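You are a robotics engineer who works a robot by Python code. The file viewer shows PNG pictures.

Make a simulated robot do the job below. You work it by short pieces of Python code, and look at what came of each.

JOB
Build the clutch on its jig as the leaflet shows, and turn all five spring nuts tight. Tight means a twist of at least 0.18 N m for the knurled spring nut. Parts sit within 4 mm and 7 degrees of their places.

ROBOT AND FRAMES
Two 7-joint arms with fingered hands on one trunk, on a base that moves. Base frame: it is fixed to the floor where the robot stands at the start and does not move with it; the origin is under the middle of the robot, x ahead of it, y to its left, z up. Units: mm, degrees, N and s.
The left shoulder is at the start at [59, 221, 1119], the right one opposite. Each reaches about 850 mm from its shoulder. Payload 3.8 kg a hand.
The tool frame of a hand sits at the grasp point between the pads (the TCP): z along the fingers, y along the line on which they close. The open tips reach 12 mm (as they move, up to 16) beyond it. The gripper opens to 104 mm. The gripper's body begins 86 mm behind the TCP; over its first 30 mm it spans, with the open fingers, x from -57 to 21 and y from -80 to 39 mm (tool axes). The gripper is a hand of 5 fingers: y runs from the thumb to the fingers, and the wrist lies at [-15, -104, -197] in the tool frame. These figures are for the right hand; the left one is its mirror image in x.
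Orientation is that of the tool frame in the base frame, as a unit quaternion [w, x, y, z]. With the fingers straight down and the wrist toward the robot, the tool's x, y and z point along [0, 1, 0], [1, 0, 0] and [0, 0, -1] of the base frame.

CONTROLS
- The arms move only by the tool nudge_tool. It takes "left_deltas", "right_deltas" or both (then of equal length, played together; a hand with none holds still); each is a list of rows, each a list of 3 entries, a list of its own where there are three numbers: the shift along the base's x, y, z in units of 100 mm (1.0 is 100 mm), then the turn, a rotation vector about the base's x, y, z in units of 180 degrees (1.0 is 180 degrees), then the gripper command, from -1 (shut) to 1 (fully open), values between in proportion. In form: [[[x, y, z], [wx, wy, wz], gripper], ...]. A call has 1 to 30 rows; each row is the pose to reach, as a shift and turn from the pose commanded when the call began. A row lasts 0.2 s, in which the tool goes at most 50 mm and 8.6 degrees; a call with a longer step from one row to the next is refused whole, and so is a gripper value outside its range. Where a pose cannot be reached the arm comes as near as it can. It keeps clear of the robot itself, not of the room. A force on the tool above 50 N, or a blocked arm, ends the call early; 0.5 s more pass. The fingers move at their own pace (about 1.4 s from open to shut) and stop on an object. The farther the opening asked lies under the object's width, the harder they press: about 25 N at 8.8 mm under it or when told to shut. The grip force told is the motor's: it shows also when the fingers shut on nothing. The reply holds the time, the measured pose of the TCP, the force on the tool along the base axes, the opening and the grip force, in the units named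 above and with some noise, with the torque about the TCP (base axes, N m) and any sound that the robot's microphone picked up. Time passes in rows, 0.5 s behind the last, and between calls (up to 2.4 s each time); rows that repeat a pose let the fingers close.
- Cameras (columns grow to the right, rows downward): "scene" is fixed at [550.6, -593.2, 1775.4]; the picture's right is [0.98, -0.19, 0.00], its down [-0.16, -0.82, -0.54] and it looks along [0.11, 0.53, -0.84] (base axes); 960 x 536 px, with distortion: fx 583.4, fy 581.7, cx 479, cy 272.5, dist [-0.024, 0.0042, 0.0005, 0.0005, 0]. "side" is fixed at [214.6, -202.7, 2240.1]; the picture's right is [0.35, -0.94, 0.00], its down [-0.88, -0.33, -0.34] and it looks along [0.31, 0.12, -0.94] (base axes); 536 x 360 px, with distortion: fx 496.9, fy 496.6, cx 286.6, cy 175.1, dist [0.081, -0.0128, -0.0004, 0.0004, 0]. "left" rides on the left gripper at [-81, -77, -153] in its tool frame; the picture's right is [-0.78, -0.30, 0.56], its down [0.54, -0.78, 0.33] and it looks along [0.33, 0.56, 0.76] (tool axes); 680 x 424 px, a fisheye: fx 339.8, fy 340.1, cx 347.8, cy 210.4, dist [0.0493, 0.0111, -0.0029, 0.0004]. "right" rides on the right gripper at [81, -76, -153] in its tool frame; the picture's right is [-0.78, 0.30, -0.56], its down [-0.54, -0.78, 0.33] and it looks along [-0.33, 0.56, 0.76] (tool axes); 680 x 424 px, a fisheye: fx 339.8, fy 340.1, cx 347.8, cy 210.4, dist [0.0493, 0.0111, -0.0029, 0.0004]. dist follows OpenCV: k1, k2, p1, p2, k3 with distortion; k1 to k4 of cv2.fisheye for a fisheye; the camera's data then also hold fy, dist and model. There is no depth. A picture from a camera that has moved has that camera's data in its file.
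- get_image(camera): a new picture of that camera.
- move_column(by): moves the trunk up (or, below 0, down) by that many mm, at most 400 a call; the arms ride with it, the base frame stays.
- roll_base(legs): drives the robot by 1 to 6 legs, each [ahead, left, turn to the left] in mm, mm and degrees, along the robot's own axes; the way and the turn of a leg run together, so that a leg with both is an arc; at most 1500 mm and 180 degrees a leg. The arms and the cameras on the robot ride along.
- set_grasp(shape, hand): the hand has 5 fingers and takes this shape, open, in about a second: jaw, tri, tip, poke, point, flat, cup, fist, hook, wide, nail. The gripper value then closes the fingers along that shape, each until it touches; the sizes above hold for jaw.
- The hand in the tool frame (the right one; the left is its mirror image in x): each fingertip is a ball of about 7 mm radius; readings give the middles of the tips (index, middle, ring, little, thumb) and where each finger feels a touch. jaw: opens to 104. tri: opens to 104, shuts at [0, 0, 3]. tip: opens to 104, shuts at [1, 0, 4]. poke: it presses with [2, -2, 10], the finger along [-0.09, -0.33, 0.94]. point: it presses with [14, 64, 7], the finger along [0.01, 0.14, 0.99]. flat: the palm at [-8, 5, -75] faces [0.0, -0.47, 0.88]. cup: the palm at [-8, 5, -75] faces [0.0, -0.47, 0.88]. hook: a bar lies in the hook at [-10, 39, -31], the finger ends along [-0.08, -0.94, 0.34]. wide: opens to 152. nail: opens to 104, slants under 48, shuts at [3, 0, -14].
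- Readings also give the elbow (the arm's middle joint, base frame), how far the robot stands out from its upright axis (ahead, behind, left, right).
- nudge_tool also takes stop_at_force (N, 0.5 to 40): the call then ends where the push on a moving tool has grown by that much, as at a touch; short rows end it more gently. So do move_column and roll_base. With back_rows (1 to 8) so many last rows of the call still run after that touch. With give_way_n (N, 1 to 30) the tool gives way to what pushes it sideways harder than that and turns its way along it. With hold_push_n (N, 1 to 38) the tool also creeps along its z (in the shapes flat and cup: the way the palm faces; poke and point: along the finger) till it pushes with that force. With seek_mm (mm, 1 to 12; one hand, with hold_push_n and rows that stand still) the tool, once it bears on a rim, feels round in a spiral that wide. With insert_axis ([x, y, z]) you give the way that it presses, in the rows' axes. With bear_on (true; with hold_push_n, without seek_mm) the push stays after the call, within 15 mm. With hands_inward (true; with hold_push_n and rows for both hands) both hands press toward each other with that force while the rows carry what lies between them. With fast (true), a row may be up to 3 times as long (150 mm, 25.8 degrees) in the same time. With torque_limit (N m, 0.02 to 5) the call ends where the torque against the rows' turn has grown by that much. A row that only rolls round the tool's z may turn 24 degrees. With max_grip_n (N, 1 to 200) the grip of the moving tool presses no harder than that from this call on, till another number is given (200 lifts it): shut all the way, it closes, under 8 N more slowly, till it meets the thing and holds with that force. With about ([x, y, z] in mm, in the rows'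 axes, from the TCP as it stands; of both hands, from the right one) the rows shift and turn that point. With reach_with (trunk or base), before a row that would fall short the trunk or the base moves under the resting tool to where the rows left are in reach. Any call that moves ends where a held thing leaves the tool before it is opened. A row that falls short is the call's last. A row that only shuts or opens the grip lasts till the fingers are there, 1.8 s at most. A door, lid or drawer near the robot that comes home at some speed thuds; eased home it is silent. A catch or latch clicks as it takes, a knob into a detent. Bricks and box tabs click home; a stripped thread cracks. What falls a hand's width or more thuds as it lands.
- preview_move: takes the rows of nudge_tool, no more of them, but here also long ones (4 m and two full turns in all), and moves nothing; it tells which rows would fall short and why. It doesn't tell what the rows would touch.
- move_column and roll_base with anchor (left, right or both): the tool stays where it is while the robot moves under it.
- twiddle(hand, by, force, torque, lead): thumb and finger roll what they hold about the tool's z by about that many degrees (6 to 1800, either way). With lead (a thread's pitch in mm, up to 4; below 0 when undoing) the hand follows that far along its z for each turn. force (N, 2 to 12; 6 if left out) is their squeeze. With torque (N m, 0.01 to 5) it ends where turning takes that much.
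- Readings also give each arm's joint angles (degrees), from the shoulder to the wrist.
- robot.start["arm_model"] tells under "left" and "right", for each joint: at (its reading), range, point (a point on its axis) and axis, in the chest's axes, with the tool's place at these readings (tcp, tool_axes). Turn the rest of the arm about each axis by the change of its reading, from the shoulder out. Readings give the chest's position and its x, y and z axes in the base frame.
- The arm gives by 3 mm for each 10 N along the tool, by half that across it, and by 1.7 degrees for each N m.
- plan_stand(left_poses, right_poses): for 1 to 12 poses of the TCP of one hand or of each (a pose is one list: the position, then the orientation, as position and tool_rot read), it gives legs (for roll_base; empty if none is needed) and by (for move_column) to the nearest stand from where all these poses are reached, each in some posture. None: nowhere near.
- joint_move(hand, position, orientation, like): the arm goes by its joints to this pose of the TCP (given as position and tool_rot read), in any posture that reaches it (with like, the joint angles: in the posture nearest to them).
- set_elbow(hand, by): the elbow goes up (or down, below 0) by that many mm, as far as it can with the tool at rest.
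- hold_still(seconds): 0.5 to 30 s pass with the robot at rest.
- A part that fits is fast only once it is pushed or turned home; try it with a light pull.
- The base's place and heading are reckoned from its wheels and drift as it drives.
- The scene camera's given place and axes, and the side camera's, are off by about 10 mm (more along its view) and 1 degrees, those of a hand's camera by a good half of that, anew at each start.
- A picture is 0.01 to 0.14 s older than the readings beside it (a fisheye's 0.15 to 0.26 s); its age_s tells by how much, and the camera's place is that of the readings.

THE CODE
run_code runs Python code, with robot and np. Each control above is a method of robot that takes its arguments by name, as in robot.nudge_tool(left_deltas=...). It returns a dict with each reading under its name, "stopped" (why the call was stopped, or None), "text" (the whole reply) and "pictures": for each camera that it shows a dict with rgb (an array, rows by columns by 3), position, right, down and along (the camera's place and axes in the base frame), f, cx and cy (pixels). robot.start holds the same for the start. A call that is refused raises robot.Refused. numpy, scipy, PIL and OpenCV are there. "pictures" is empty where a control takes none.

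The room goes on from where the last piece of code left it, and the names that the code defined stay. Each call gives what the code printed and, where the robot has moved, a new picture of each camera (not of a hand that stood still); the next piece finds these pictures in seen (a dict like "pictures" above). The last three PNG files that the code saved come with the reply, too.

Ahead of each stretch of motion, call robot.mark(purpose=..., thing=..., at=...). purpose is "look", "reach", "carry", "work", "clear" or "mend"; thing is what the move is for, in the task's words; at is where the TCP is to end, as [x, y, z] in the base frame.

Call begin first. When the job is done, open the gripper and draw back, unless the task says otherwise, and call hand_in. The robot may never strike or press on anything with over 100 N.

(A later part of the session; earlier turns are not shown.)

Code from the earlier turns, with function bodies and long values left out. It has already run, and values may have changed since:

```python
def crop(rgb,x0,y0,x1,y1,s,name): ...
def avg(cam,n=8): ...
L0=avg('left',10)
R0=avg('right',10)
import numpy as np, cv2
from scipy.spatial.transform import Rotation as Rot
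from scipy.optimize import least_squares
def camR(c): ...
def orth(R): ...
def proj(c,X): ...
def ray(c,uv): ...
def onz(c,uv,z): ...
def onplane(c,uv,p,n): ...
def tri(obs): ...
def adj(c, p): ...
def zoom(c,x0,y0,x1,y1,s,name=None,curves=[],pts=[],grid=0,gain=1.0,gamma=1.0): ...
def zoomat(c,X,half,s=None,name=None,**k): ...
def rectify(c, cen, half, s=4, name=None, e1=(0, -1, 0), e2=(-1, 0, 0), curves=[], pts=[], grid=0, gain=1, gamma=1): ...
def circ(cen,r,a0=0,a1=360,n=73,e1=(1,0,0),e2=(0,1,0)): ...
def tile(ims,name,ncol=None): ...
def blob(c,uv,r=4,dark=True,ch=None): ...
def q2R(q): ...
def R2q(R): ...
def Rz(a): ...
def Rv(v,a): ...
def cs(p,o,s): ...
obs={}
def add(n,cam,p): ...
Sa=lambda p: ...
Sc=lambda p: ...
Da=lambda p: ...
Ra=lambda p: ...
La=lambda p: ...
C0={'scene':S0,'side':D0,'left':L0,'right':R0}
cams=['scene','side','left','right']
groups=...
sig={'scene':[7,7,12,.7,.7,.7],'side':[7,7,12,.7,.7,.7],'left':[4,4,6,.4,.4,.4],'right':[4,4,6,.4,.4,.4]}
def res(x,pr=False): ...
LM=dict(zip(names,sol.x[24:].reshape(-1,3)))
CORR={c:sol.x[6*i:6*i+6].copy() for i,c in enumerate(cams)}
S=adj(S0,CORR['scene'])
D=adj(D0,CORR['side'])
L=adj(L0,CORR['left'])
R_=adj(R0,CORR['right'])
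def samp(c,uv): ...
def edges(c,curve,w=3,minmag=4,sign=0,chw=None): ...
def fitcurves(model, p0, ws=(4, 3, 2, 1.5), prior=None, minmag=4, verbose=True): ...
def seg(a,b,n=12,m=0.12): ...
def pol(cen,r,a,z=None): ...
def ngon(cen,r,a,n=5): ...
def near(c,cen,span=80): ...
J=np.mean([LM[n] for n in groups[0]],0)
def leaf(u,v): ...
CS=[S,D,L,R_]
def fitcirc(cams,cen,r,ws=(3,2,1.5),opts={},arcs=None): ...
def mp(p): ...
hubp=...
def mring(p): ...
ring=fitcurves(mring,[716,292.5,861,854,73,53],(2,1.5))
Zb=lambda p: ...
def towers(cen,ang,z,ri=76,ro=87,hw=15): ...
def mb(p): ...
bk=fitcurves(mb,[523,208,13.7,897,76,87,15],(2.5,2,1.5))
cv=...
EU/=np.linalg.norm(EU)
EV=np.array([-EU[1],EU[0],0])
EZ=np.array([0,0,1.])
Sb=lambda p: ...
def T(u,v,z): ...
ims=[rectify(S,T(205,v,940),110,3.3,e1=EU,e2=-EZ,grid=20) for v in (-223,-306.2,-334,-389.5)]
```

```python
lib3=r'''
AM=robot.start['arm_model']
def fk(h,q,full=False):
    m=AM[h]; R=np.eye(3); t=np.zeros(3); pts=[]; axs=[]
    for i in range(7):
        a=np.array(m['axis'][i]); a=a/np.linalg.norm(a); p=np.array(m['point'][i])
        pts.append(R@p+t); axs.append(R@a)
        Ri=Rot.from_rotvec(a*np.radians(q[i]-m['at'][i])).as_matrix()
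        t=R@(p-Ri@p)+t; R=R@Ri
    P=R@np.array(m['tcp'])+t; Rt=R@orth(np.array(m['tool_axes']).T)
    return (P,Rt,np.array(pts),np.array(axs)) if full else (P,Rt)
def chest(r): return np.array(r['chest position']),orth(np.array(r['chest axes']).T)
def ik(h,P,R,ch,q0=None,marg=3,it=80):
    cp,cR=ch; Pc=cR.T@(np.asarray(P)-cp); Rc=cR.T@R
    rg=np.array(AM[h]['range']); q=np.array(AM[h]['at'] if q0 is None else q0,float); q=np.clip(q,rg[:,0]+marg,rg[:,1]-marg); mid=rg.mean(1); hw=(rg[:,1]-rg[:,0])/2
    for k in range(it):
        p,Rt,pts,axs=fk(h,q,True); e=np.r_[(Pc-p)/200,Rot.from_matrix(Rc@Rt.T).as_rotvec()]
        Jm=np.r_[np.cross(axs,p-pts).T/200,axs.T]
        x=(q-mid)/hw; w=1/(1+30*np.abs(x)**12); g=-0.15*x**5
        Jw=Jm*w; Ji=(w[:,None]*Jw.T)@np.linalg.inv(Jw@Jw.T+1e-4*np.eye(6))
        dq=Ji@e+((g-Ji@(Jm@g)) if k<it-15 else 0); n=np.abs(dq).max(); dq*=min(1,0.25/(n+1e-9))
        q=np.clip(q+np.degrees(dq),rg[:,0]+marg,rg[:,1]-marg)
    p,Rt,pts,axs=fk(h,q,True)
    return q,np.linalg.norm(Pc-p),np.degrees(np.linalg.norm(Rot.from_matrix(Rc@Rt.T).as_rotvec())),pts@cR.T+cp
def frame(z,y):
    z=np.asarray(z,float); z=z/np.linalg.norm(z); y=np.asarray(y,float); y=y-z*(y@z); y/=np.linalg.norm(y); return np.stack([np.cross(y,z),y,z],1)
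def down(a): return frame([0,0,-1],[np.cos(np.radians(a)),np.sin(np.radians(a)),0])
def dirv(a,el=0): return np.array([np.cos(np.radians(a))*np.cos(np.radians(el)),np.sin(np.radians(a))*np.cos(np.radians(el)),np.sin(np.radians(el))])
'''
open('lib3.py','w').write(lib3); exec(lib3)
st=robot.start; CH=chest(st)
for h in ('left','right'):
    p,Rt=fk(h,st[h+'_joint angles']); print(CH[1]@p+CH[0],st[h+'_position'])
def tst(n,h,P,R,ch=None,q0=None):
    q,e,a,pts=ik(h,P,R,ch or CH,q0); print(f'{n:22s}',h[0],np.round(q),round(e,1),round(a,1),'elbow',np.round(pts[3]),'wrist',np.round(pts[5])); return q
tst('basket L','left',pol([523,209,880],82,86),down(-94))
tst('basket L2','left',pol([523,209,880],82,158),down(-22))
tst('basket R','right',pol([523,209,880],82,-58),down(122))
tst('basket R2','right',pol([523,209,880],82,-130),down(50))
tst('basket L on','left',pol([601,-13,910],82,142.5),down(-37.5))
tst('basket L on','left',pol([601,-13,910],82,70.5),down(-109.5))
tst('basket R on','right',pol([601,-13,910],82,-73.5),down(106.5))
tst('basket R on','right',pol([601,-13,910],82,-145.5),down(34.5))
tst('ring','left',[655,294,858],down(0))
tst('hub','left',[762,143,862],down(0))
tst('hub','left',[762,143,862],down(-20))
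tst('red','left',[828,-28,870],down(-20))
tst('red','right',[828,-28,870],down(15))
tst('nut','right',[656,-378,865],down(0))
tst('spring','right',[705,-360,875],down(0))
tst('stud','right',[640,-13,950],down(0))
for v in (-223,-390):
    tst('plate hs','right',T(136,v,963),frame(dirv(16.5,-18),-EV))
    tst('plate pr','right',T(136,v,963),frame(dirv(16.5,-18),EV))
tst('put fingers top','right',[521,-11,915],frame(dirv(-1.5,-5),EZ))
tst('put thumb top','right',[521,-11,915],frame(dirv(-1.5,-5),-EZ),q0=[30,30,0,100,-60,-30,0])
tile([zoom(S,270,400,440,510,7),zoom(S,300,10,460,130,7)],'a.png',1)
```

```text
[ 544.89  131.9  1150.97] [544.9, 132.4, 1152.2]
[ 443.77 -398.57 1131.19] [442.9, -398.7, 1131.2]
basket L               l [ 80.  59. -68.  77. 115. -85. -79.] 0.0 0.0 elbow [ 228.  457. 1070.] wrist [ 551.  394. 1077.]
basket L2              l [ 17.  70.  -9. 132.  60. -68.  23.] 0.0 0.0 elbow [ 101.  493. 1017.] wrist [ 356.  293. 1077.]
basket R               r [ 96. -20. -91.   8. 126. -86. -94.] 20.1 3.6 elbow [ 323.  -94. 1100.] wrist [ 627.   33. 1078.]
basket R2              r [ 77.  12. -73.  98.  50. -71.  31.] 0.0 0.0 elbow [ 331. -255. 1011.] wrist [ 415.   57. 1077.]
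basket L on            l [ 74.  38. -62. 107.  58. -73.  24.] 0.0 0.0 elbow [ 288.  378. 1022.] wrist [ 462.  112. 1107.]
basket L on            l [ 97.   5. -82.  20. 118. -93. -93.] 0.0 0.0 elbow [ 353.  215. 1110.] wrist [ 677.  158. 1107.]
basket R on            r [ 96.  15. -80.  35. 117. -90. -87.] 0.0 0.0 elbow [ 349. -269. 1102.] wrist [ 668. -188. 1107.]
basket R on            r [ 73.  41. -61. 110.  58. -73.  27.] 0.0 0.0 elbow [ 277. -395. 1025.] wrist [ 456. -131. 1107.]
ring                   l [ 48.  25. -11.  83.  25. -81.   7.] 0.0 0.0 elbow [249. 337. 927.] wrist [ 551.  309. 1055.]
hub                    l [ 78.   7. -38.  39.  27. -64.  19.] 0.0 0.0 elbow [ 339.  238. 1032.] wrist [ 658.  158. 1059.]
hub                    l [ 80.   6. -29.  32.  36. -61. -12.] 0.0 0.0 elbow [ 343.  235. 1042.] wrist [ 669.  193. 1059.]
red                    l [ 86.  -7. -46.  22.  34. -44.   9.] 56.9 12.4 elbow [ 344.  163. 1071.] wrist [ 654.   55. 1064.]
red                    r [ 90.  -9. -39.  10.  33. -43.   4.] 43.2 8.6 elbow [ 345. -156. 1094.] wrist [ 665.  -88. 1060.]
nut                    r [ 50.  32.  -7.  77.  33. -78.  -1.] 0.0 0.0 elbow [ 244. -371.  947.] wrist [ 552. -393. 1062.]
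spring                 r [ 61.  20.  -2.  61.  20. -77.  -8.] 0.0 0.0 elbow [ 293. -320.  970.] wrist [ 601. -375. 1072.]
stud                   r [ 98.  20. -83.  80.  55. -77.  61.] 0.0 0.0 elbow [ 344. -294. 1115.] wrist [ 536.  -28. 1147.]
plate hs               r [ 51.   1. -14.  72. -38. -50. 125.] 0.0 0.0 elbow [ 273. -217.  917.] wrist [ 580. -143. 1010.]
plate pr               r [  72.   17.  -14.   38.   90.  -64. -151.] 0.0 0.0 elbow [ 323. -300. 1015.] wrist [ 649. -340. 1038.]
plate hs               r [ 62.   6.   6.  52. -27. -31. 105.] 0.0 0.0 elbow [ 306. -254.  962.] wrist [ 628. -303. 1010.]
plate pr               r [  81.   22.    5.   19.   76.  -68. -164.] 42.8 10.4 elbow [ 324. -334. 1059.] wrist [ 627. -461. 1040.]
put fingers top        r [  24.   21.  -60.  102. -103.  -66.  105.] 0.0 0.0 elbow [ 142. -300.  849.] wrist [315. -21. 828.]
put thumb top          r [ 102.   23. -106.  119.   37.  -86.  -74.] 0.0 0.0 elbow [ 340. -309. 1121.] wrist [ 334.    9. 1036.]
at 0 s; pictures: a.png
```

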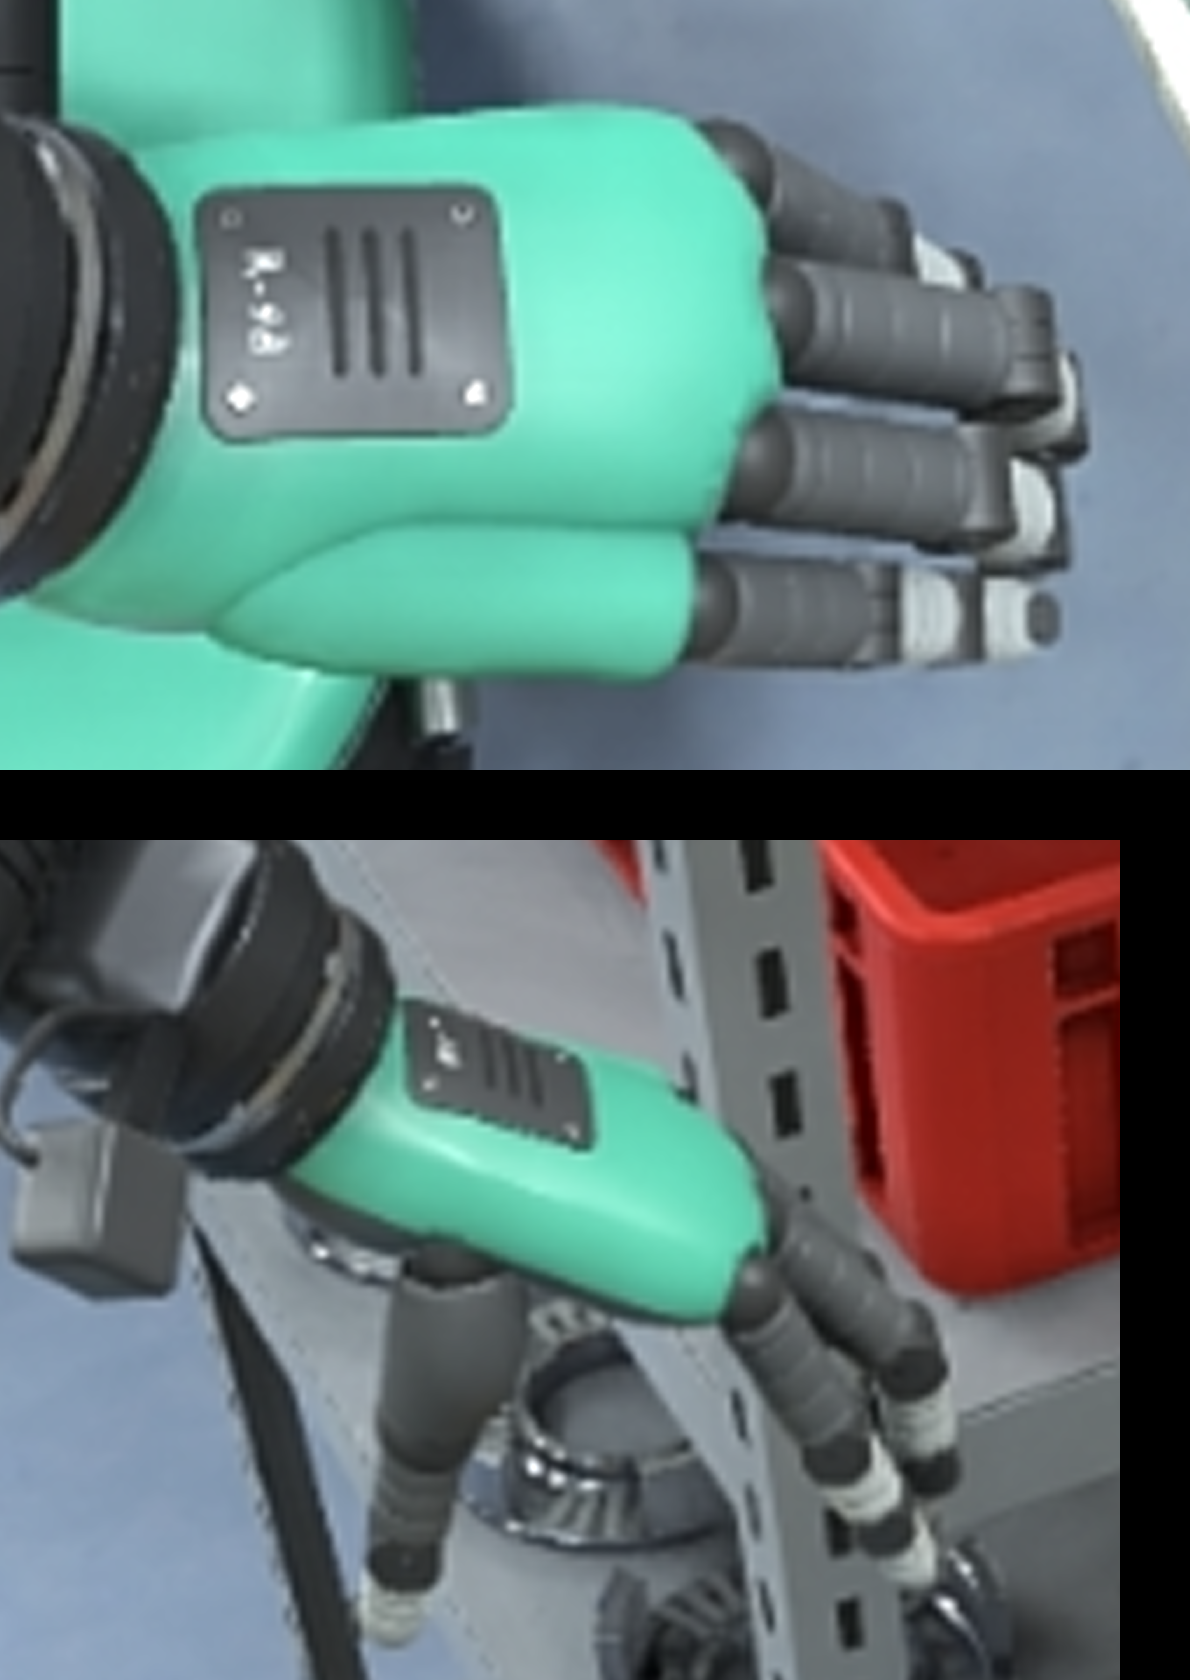

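```python
def tuv(X): X=np.atleast_2d(X); return np.stack([(X-J)@EU,(X-J)@EV,X[:,2]],1)
print('table corner',onz(S,(325,183),854),tuv(onz(S,(325,183),854)),tuv(onz(S,(497,530),854)),tuv(onz(S,(548,103),854)))
# upright: vertical planes seen from scene and side
def vline(c,pts):
    v=ray(c,pts); return np.degrees(np.arctan2(v[:,1],v[:,0]))
a1=vline(S,[(396,5),(408,140),(414,5),(430,135)]); a2=vline(D,[(20,10),(120,160),(36,5),(133,145)]); print(a1,a2)
for i in (0,2):
  for k in (0,2):
    d1=dirv(a1[i])[:2]; d2=dirv(a2[k])[:2]; t=np.linalg.solve(np.stack([d1,-d2],1),D['position'][:2]-S['position'][:2]); p=S['position'][:2]+d1*t[0]; print(p,tuv(np.r_[p,0]))
def ps(P,R): return [*map(float,P),*R2q(R)]
r=robot.plan_stand(right_poses=[ps([828,-28,870],down(15)),ps([640,-13,950],down(0)),ps([521,-11,915],frame(dirv(-1.5,-5),EZ)),ps(T(136,-390,1010),frame(dirv(16.5,-18),-EV))],left_poses=[ps([762,143,862],down(0))]); print(r)
r=robot.plan_stand(right_poses=[ps([828,-28,870],down(15))]); print(r)
r=robot.plan_stand(right_poses=[ps(T(212,-390,1000),down(16.5+90))]); print(r)
zoom(D,0,0,260,360,3.8,'a.png',grid=20);
```

```text
table corner [[373.84 293.67 854.  ]] [[-130.73  358.5   854.  ]] [[-132.74 -412.53  854.  ]] [[415.21 350.54 854.  ]]
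[88.25 89.17 86.39 86.24] [59.45 62.33 57.36 57.97]
[579.52 420.98] [[102.61 422.3    0.  ]]
[577.94 369.34] [[ 86.45 373.22   0.  ]]
[616.51 483.65] [[155.83 471.91   0.  ]]
[612.71 423.62] [[135.18 415.41   0.  ]]
{'stopped': None, 'text': 'legs: [[225.0, 0.0, 0.0]]\nby: 0.0', 'legs': [[225.0, 0.0, 0.0]], 'by': 0.0, 'pictures': {}}
{'stopped': None, 'text': 'legs: [[150.0, 75.0, 0.0]]\nby: -100.0', 'legs': [[150.0, 75.0, 0.0]], 'by': -100.0, 'pictures': {}}
{'stopped': None, 'text': 'legs: [[375.0, -75.0, 0.0], [0.0, 0.0, 15.0]]\nby: 0.0', 'legs': [[375.0, -75.0, 0.0], [0.0, 0.0, 15.0]], 'by': 0.0, 'pictures': {}}
at 0 s; pictures: scene, side, a.png
```

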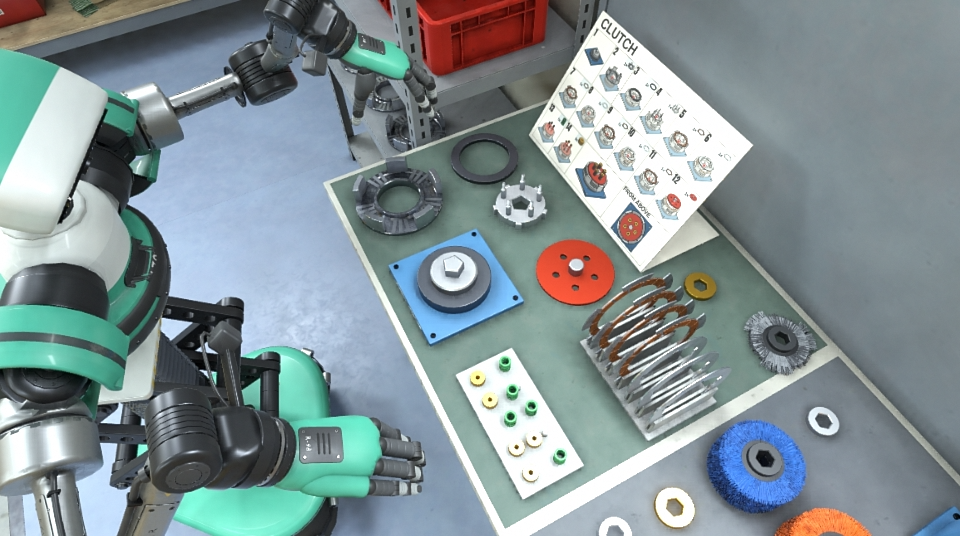

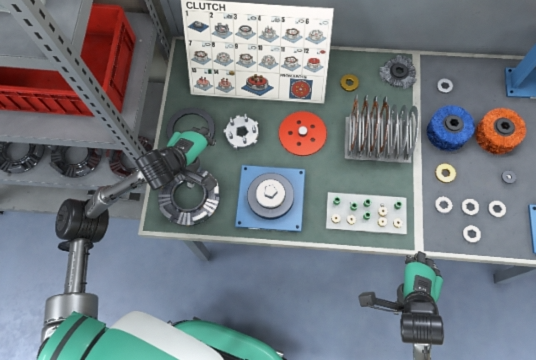

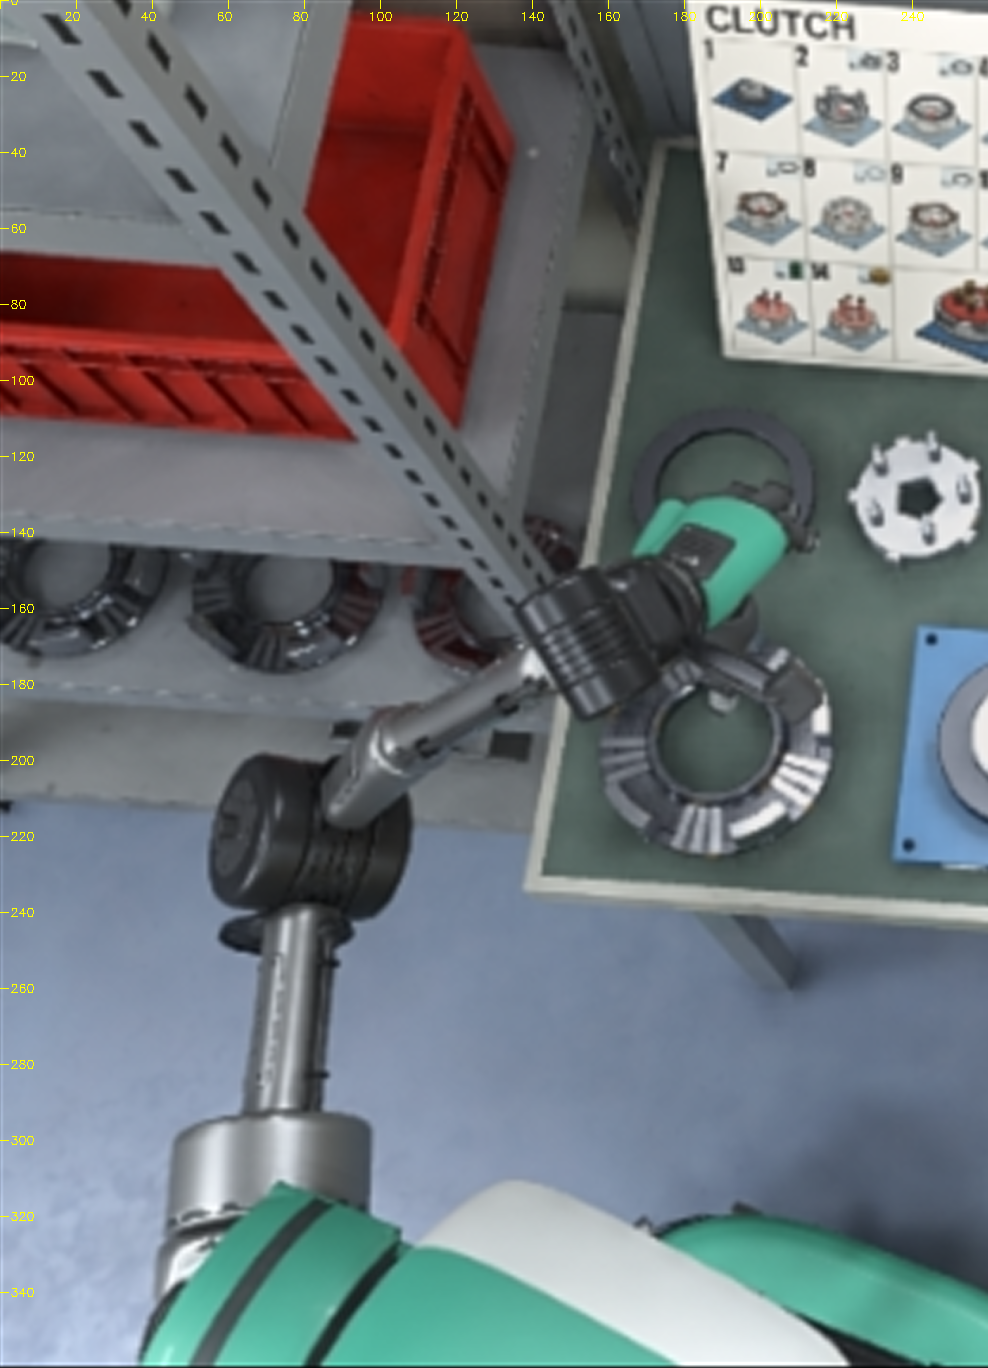

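```python
def sph(c,X,r):
    v=np.asarray(X)-c['position']; d=np.linalg.norm(v); v/=d; a=np.cross(v,[0.3,0.2,0.9]); a/=np.linalg.norm(a); b=np.cross(v,a)
    return circ(np.asarray(X)-v*r*r/d,r*np.sqrt(1-r*r/d/d),e1=a,e2=b)
def pose(r,h): return np.array(r[h+'_position'],float),q2R(r[h+'_tool_rot'])
ims=[]
for h,c,c0 in (('left',L,L0),('right',R_,R0)):
    P_,Rt=pose(st,h); print(Rt.T@(c0['position']-P_), (Rt.T@camR(c0)).T)
    tips=np.array([[6,59,3],[-11,59,4],[-28,60,0],[-43,57,-19],[0,-60,2]],float)
    if h=='left': tips[:,0]*=-1
    W=tips@Rt.T+P_
    for k in (0,4):
        ims.append(zoomat(c,W[k],45,8,curves=[(sph(c,w,7),0) for w in W],pts=[proj(c0,w)[0] for w in W],gamma=0.7,grid=10))
tile(ims,'a.png',2)
print(robot.get_image(camera='left')['text'])
```

```text
[ -82.08  -76.77 -153.78] [[-0.78 -0.3   0.56]
 [ 0.54 -0.77  0.33]
 [ 0.33  0.56  0.76]]
[  81.93  -74.17 -153.48] [[-0.77  0.3  -0.56]
 [-0.54 -0.78  0.33]
 [-0.34  0.55  0.76]]
taken
at 0 s; pictures: a.png
```

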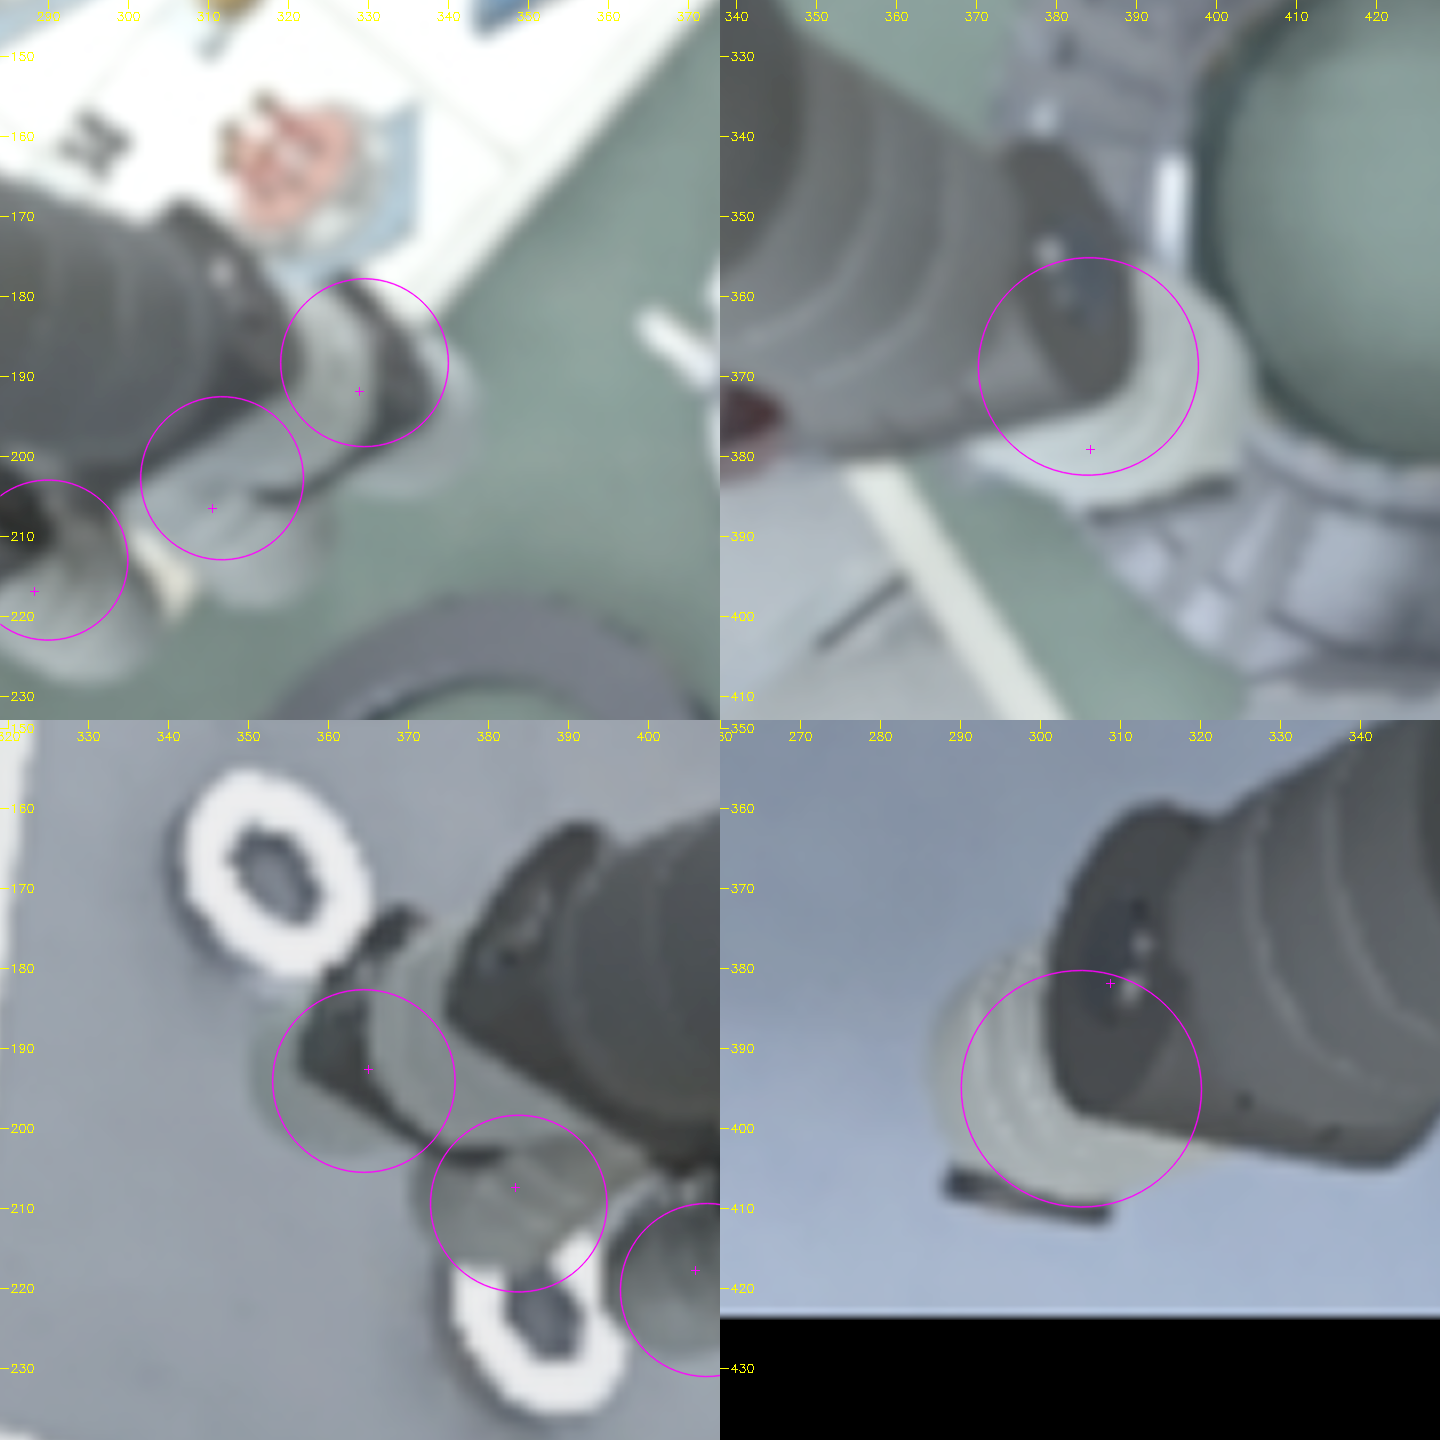

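```python
import time
t=time.time()
for h in ('left','right'):
    A=[robot.get_image(camera=h)['pictures'][h] for i in range(8)]
    print(np.array([np.r_[a['position'],a['along']*100,a['age_s']] for a in A]))
    print(np.std([a['rgb'].astype(float) for a in A],0).mean())
print(time.time()-t)
print(robot.start['pictures']['left']['position'],seen.keys())
r=robot.preview_move(right_deltas=[[[0,0,0],[0,0,0],1]]); print(r)
print([m for m in dir(robot) if not m.startswith('_')])
```

```text
[[ 468.8    50.1  1306.2    55.43   33.3   -76.29    0.17]
 [ 468.8    50.1  1306.2    55.43   33.3   -76.29    0.17]
 [ 468.8    50.1  1306.2    55.43   33.3   -76.29    0.17]
 [ 468.8    50.1  1306.2    55.43   33.3   -76.29    0.17]
 [ 468.8    50.1  1306.2    55.43   33.3   -76.29    0.17]
 [ 468.8    50.1  1306.2    55.43   33.3   -76.29    0.17]
 [ 468.8    50.1  1306.2    55.43   33.3   -76.29    0.17]
 [ 468.8    50.1  1306.2    55.43   33.3   -76.29    0.17]]
3.7488420950612644
[[ 368.3  -317.2  1284.7    55.59  -33.44  -76.11    0.25]
 [ 368.3  -317.2  1284.7    55.59  -33.44  -76.11    0.25]
 [ 368.3  -317.2  1284.7    55.59  -33.44  -76.11    0.25]
 [ 368.3  -317.2  1284.7    55.59  -33.44  -76.11    0.25]
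 [ 368.3  -317.2  1284.7    55.59  -33.44  -76.11    0.25]
 [ 368.3  -317.2  1284.7    55.59  -33.44  -76.11    0.25]
 [ 368.3  -317.2  1284.7    55.59  -33.44  -76.11    0.25]
 [ 368.3  -317.2  1284.7    55.59  -33.44  -76.11    0.25]]
7.246859084892653
13.65744662284851
[ 468.8   50.1 1306.2] dict_keys(['scene', 'right', 'left', 'side'])
{'stopped': None, 'text': 'every row is in reach\nright fingertips at the last pose, as now bent (base frame): [[501.0, -393.0, 1128.0], [502.0, -410.0, 1127.0], [502.0, -427.0, 1131.0], [500.0, -442.0, 1150.0], [384.0, -399.0, 1129.0]]', 'every row is in reach': '', 'right fingertips at the last pose, as now bent (base frame)': [[501.0, -393.0, 1128.0], [502.0, -410.0, 1127.0], [502.0, -427.0, 1131.0], [500.0, -442.0, 1150.0], [384.0, -399.0, 1129.0]], 'pictures': {}}
['Refused', 'start']
at 0 s; pictures: scene, side
```

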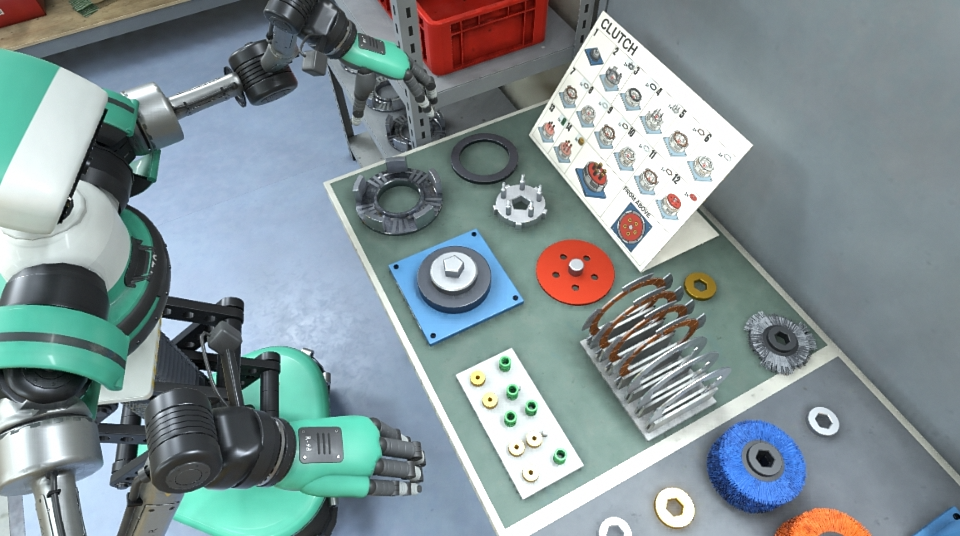

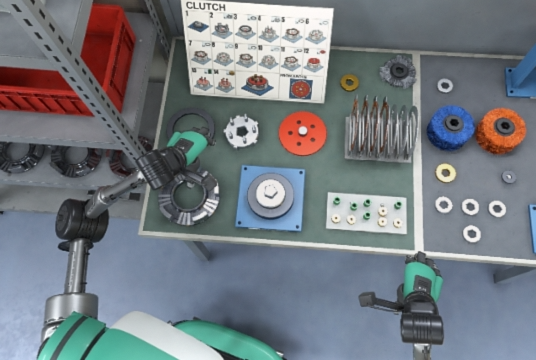

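```python
lib4=r'''
from scipy.spatial.transform import Slerp
GMAX={'jaw':104,'tri':104,'tip':104,'nail':104,'wide':152}
def gval(h,w): return float(np.clip(2*w/GMAX.get(SHAPE[h],104)-1,-1,1))
def dense(start,wps,blend,vmax,wmax):
    K=[start]+list(wps); 
    # fill in None
    for i in range(1,len(K)):
        k=list(K[i])+[None]*(4-len(K[i])); K[i]=[np.asarray(K[i-1][0] if k[0] is None else k[0],float),K[i-1][1] if k[1] is None else k[1],K[i-1][2] if k[2] is None else k[2],k[3] or vmax]
    cost=[max(np.linalg.norm(b[0]-a[0])/b[3],np.degrees(Rot.from_matrix(b[1]@a[1].T).magnitude())/wmax,abs(b[2]-a[2])/16,1e-3) for a,b in zip(K[:-1],K[1:])]
    t=np.r_[0,np.cumsum(cost)]; dt=0.02; tt=np.r_[np.arange(0,t[-1],dt),t[-1]]
    P=np.stack([np.interp(tt,t,[k[0][j] for k in K]) for j in range(3)],1); G=np.interp(tt,t,[k[2] for k in K])
    Q=Slerp(t,Rot.from_matrix([k[1] for k in K]))(tt).as_quat()
    for i in range(1,len(Q)):
        if Q[i]@Q[i-1]<0: Q[i]=-Q[i]
    A=np.c_[P,Q,G]; n=max(1,int(blend/dt))
    A=np.r_[np.repeat(A[:1],n,0),A,np.repeat(A[-1:],n,0)]; k=np.ones(n+1)/(n+1)
    A=np.stack([np.convolve(A[:,j],k,'valid') for j in range(8)],1)
    return A,(len(A)-1)*dt
def rows_for(plan,blend=1.5,vmax=42,wmax=7.5,tail=0):
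    Ds={h:dense([CMD[h][0],CMD[h][1],CMD[h][2]],w,blend,vmax,wmax) for h,w in plan.items()}
    N=int(np.ceil(max(d[1] for d in Ds.values())-1e-6)); out={}
    for h,(A,Tt) in Ds.items():
        s=np.linspace(0,len(A)-1,N+1)[1:]; B=np.stack([np.interp(s,np.arange(len(A)),A[:,j]) for j in range(8)],1)
        out[h]=[(b[:3],Rot.from_quat(b[3:7]).as_matrix(),b[7]) for b in B]; out[h]+=[out[h][-1]]*tail
    return out
def deltas(h,poses,base=None):
    P0,R0=(base or CMD[h])[:2]
    return [[[float(x) for x in (P-P0)/100],[float(x) for x in Rot.from_matrix(R@R0.T).as_rotvec()/np.pi],gval(h,g)] for P,R,g in poses]
def brief(r,hs):
    s=f"t={r['clock']} stop={r['stopped']}"
    for h in hs:
        P,R=pose(r,h); s+=f"\n {h}: P={P} dP={P-CMD[h][0]} dR={np.degrees(Rot.from_matrix(R@CMD[h][1].T).as_rotvec())} F={r[h+'_force']} M={r[h+'_moment']} w={r[h+'_width']} gf={r[h+'_grasp_force']} q={np.round(r[h+'_joint angles']).astype(int).tolist()} el={np.round(r[h+'_elbow']).astype(int).tolist()}"
    known=('stopped','text','clock','pictures','trunk travel left (down, up)','robot x, y, heading','stands out','chest position','chest axes')
    for k,v in r.items():
        if k in known: continue
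        if any(k==h+'_'+x for h in ('left','right') for x in ('position','tool_rot','force','moment','width','grasp_force','shape','fingertips','joint angles','elbow')): continue
        s+=f"\n  {k}: {v}"
    print(s)
def took(r,hs=()):
    global LAST
    LAST=r; LOG.append({k:v for k,v in r.items() if k!='pictures'}|{'cams':{c:{k:v for k,v in p.items() if k!='rgb'} for c,p in r['pictures'].items()}}); return r
def sync(h,r=None):
    P,R=pose(r or LAST,h); CMD[h]=[P,R,CMD[h][2]]
def play(rows,quiet=False,**kw):
    N=len(next(iter(rows.values()))); nc=int(np.ceil(N/30)); cuts=np.linspace(0,N,nc+1).round().astype(int)
    for a,b in zip(cuts[:-1],cuts[1:]):
        r=robot.nudge_tool(**{h+'_deltas':deltas(h,p[a:b]) for h,p in rows.items()},**kw); took(r)
        for h,p in rows.items(): CMD[h]=list(p[b-1])
        if r['stopped']: break
    if not quiet or r['stopped']: brief(r,rows.keys())
    if r['stopped'] or kw.get('hold_push_n') or kw.get('give_way_n'):
        for h in rows: sync(h,r)
    return r
def go(left=None,right=None,blend=1.5,vmax=42,wmax=7.5,tail=0,**kw):
    plan={h:w for h,w in (('left',left),('right',right)) if w}
    return play(rows_for(plan,blend,vmax,wmax,tail),**kw)
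def pre(left=None,right=None,blend=1.5,vmax=42,wmax=7.5):
    plan={h:w for h,w in (('left',left),('right',right)) if w}; rows=rows_for(plan,blend,vmax,wmax)
    N=len(next(iter(rows.values()))); idx=np.unique(np.linspace(0,N-1,min(N,30)).round().astype(int))
    r=robot.preview_move(**{h+'_deltas':deltas(h,[p[i] for i in idx]) for h,p in rows.items()}); print(N,'rows:',r['text']); return r
def shape(h,s):
    r=took(robot.set_grasp(shape=s,hand=h)); SHAPE[h]=s; CMD[h][2]=GMAX.get(s,104); return r
def mark(p,t,at): robot.mark(purpose=p,thing=t,at=[round(float(x),1) for x in at])
def up(P,d): return np.asarray(P,float)+np.array([0,0,d])
'''
open('lib4.py','w').write(lib4); exec(lib4)
LOG=[]; SHAPE={'left':'jaw','right':'jaw'}; LAST=st
CMD={'left':[np.array([545.3,131.9,1152.5]),down(0),104],'right':[np.array([443.5,-398.5,1131.3]),down(0),104]}
BC=np.array([523,209,880.]); BA=14.0
def tower_pose(h,cen,a,yaw): 
    R=down(yaw); return pol(cen,82.7,a)+R[:,0]*(2.5 if h=='right' else -2.5),R
PL,RL=tower_pose('left',BC,BA,BA); PR,RR=tower_pose('right',BC,BA-144,BA+36)
JC=np.array([600.6,-13,880.])
PL2,RL2=tower_pose('left',up(JC,70),-1.4,-1.4); PR2,RR2=tower_pose('right',up(JC,70),-1.4-144,-1.4+36)
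pre(left=[(up(PL,90),RL,50),(PL,)],right=[([450,-60,1060],down(35),80),(up(PR,90),RR,50),(PR,)])
pre(left=[(up(PL,90),RL,50),(PL2,RL2),(up(PL2,-40),)],right=[(up(PR,90),RR,50),(PR2,RR2),(up(PR2,-40),)]);
```

```text
18 rows: every row is in reach
left fingertips at the last pose, as now bent (base frame): [[661.0, 235.0, 876.0], [657.0, 252.0, 875.0], [654.0, 268.0, 879.0], [648.0, 282.0, 898.0], [546.0, 212.0, 877.0]]
right fingertips at the last pose, as now bent (base frame): [[500.0, 196.0, 877.0], [514.0, 185.0, 876.0], [527.0, 174.0, 880.0], [537.0, 163.0, 899.0], [430.0, 102.0, 878.0]]
22 rows: every row is in reach
left fingertips at the last pose, as now bent (base frame): [[740.0, -25.0, 906.0], [741.0, -8.0, 905.0], [743.0, 9.0, 909.0], [740.0, 24.0, 928.0], [623.0, -16.0, 907.0]]
right fingertips at the last pose, as now bent (base frame): [[575.0, -20.0, 907.0], [586.0, -33.0, 906.0], [595.0, -47.0, 910.0], [602.0, -61.0, 929.0], [482.0, -91.0, 908.0]]
at 0 s; pictures: scene, side
```

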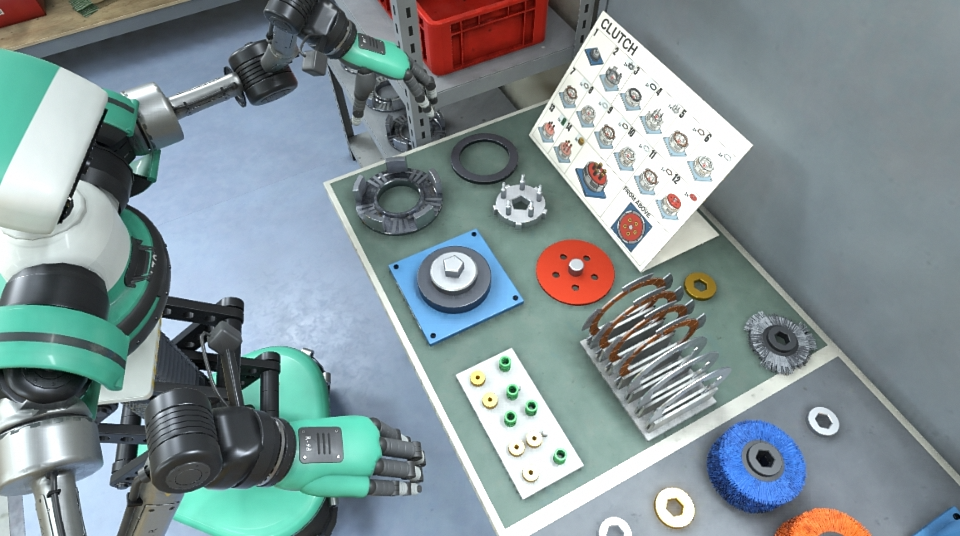

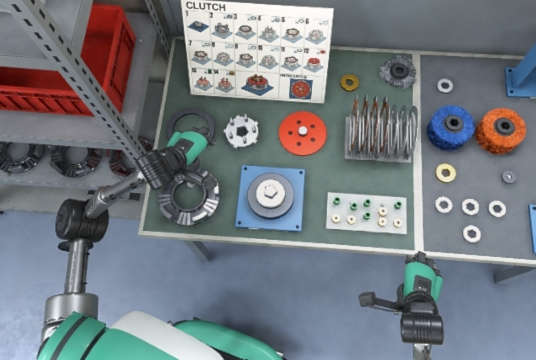

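```python
mark('reach','clutch basket',PL)
shape('left','tri'); r=shape('right','tri'); print(r['left_fingertips'],r['right_fingertips'])
r=go(left=[(up(PL,110),RL,50),(up(PL,55),)],right=[([445,-60,1050],down(35),70),(up(PR,90),RR,50),(up(PR,55),)])
print(r['left_fingertips'],r['right_fingertips'],r['chest position'],r['robot x, y, heading'])
for h in ('left','right'):
    P_,Rt=pose(r,h); c0=r['pictures'][h]; print(Rt.T@(c0['position']-P_))
```

```text
[[-8.7, 58.2, 3.5], [9.5, 58.9, 4.3], [23.9, -7.7, -55.2], [35.7, -8.7, -62.6], [0.4, -60.5, 2.3]] [[9.2, 57.9, 3.2], [-8.2, 59.1, 4.3], [-24.7, -7.9, -49.7], [-37.1, -9.6, -56.3], [-0.4, -58.8, 1.5]]
t=5.5 stop=None
 left: P=[603.2 226.2 933.9] dP=[-0.65 -0.38 -1.1 ] dR=[ 0.07  0.09 -0.03] F=[0.7, 0.7, 0.4] M=[0.01, -0.02, 0.0] w=49.5 gf=0.0 q=[75, 48, -56, 101, 45, -87, 56] el=[257, 425, 1043]
 right: P=[465.2 146.3 936.2] dP=[-2.73 -0.96  1.2 ] dR=[-0.03  0.25  0.01] F=[0.6, -0.6, 1.4] M=[-0.02, -0.01, -0.02] w=48.7 gf=0.1 q=[77, 9, -65, 99, 51, -80, 28] el=[332, -240, 1019]
  left joints allow a turn about the tool's z of: [140.0, -120.0]
  right joints allow a turn about the tool's z of: [110.0, -110.0]
[[-8.7, 32.8, 3.4], [9.0, 30.9, 3.9], [24.5, -6.8, -55.6], [35.7, -8.7, -62.6], [-0.9, -33.3, 3.2]] [[8.4, 31.5, 4.1], [-9.1, 32.6, 3.9], [-24.6, -7.2, -55.6], [-36.5, -7.7, -62.7], [0.1, -31.6, 3.6]] [20.9, -0.1, 1125.2] [0.7, -0.2, -0.2]
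Traceback (most recent call last):
  File "code17", line 7, in <module>
    P_,Rt=pose(r,h); c0=r['pictures'][h]; print(Rt.T@(c0['position']-P_))
                        ~~~~~~~~~~~~~^^^
KeyError: 'left'
at 6 s; pictures: scene, right, left, side
```

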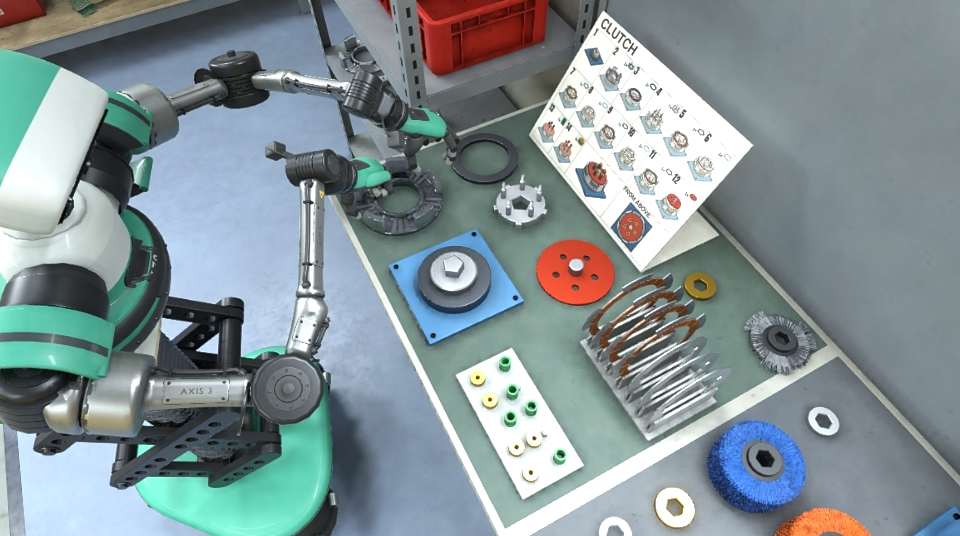

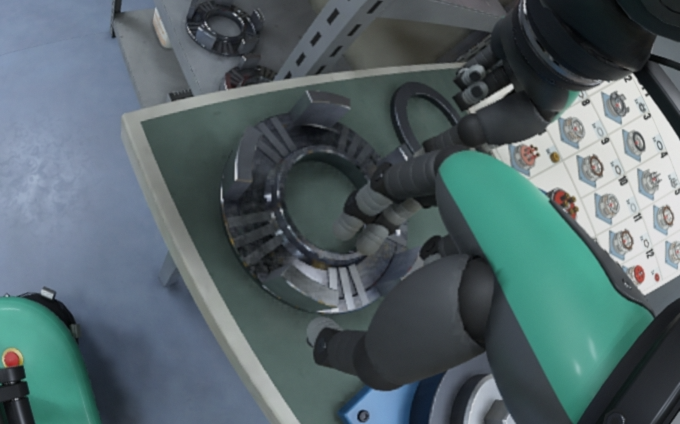

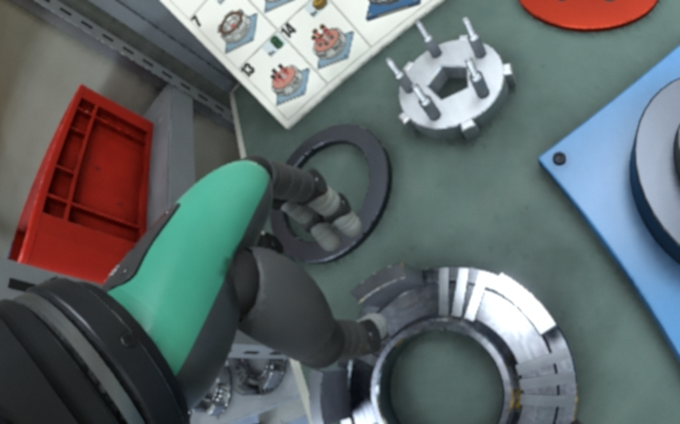

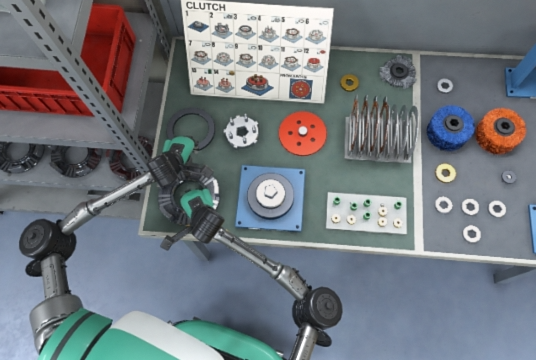

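```python
lib5=r'''
def snap(cam,n=4,keep=True):
    q=avg(cam,n); q['name']=cam; q['obs']={}
    if cam in ('left','right'): q['reading']=pose(LAST,cam)
    if keep: FR.append(q)
    return q
def cal(f): return adj(f,CORR[f['name']]+f.get('d',np.zeros(6)))
def BA_(show=True):
    global LM
    names=sorted({n for f in FR for n in f['obs']}); names=[n for n in names if sum(n in f['obs'] for f in FR)>=2]
    hf=[f for f in FR if f['name'] in ('left','right') and any(n in names for n in f['obs'])]; use=[f for f in FR if any(n in names for n in f['obs'])]
    idx={n:i for i,n in enumerate(names)}; hi={id(f):i for i,f in enumerate(hf)}
    for n in names:
        if n not in LM: LM[n]=tri([(cal(f),f['obs'][n][:2]) for f in FR if n in f['obs']])[0]
    x0=np.r_[np.concatenate([CORR[c] for c in cams]),np.concatenate([f.get('d',np.zeros(6)) for f in hf]),np.concatenate([LM[n] for n in names])]
    o=24+6*len(hf); fs=np.array([FSIG[0]]*3+[FSIG[1]]*3)
    pk=[]
    for f in use:
        ns=[n for n in f['obs'] if n in idx]; pk.append((f,ns,[idx[n] for n in ns],np.array([f['obs'][n][:2] for n in ns]),np.array([f['obs'][n][2] for n in ns])))
    def res(x,pr=False):
        X=x[o:].reshape(-1,3); r=[x[6*i:6*i+6]/sig[c] for i,c in enumerate(cams)]+[(x[24:o].reshape(-1,6)/fs).ravel()]
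        for f,ns,ii,uv,s in pk:
            p=x[6*cams.index(f['name']):][:6].copy()
            if id(f) in hi: p+=x[24+6*hi[id(f)]:][:6]
            e=proj(adj(f,p),X[ii])-uv; r.append((e/s[:,None]).ravel())
            if pr:
                for n,ee,ss in zip(ns,e,s):
                    if np.abs(ee).max()>3*ss: print('  out',[id(g) for g in FR].index(id(f)),f['name'],n,ee)
        for g in groups:
            z=np.array([X[idx[n],2] for n in g if n in idx])
            if len(z)>1: r.append((z-z.mean())/0.2)
        for fn in EXTRA: r.append(fn(x[:24].reshape(4,6),lambda n:X[idx[n]]))
        return np.concatenate(r)
    s=least_squares(res,x0,loss='soft_l1',f_scale=2,x_scale='jac'); x=s.x
    for i,c in enumerate(cams): CORR[c]=x[6*i:6*i+6].copy()
    for f in hf: f['d']=x[24+6*hi[id(f)]:][:6].copy()
    for n in names: LM[n]=x[o+3*idx[n]:][:3].copy()
    if show:
        res(x,True); sd=np.sqrt(np.diag(np.linalg.inv(s.jac.T@s.jac)))
        for i,c in enumerate(cams): print(c,CORR[c],'+-',sd[6*i:6*i+6])
        print('frame devs',np.array([f['d'] for f in hf[-4:]]))
        print('jig',np.mean([LM[n] for n in groups[0]],0),'+-',sd[o+3*idx['b_fl']:][:3])
'''
open('lib5.py','w').write(lib5); exec(lib5)
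FR=[]; EXTRA=[]; FSIG=[0.4,0.08]
for c in cams:
    f=C0[c]; f['name']=c; f['obs']={n:np.r_[d[c],0.25 if n[0] in 'bhn' else 0.5] for n,d in obs.items() if c in d}; FR.append(f)
L1=snap('left',6); R1=snap('right',8)
for h,c0 in (('left',L1),('right',R1)):
    P_,Rt=pose(LAST,h); print(Rt.T@(c0['position']-P_))
cv=[(t,0) for t in towers(bk[:2],*bk[2:])]+[(circ([*bk[:2],854],88.5),1),(circ([*bk[:2],854],44),1),(circ(ring[:3],74),2),(circ(ring[:3],53),2),(ngon(hubp[:3],hubp[3],hubp[4]),2)]
zoom(cal(L1),200,0,680,424,3,'a.png',curves=cv,pts=list(LM.values()),grid=20)
zoom(cal(R1),100,40,680,424,2.6,'b.png',curves=cv,pts=list(LM.values()),grid=20,gamma=0.7);
```

```text
[ -81.58  -75.57 -154.04]
[  80.84  -74.29 -152.51]
at 6 s; pictures: a.png, b.png
```

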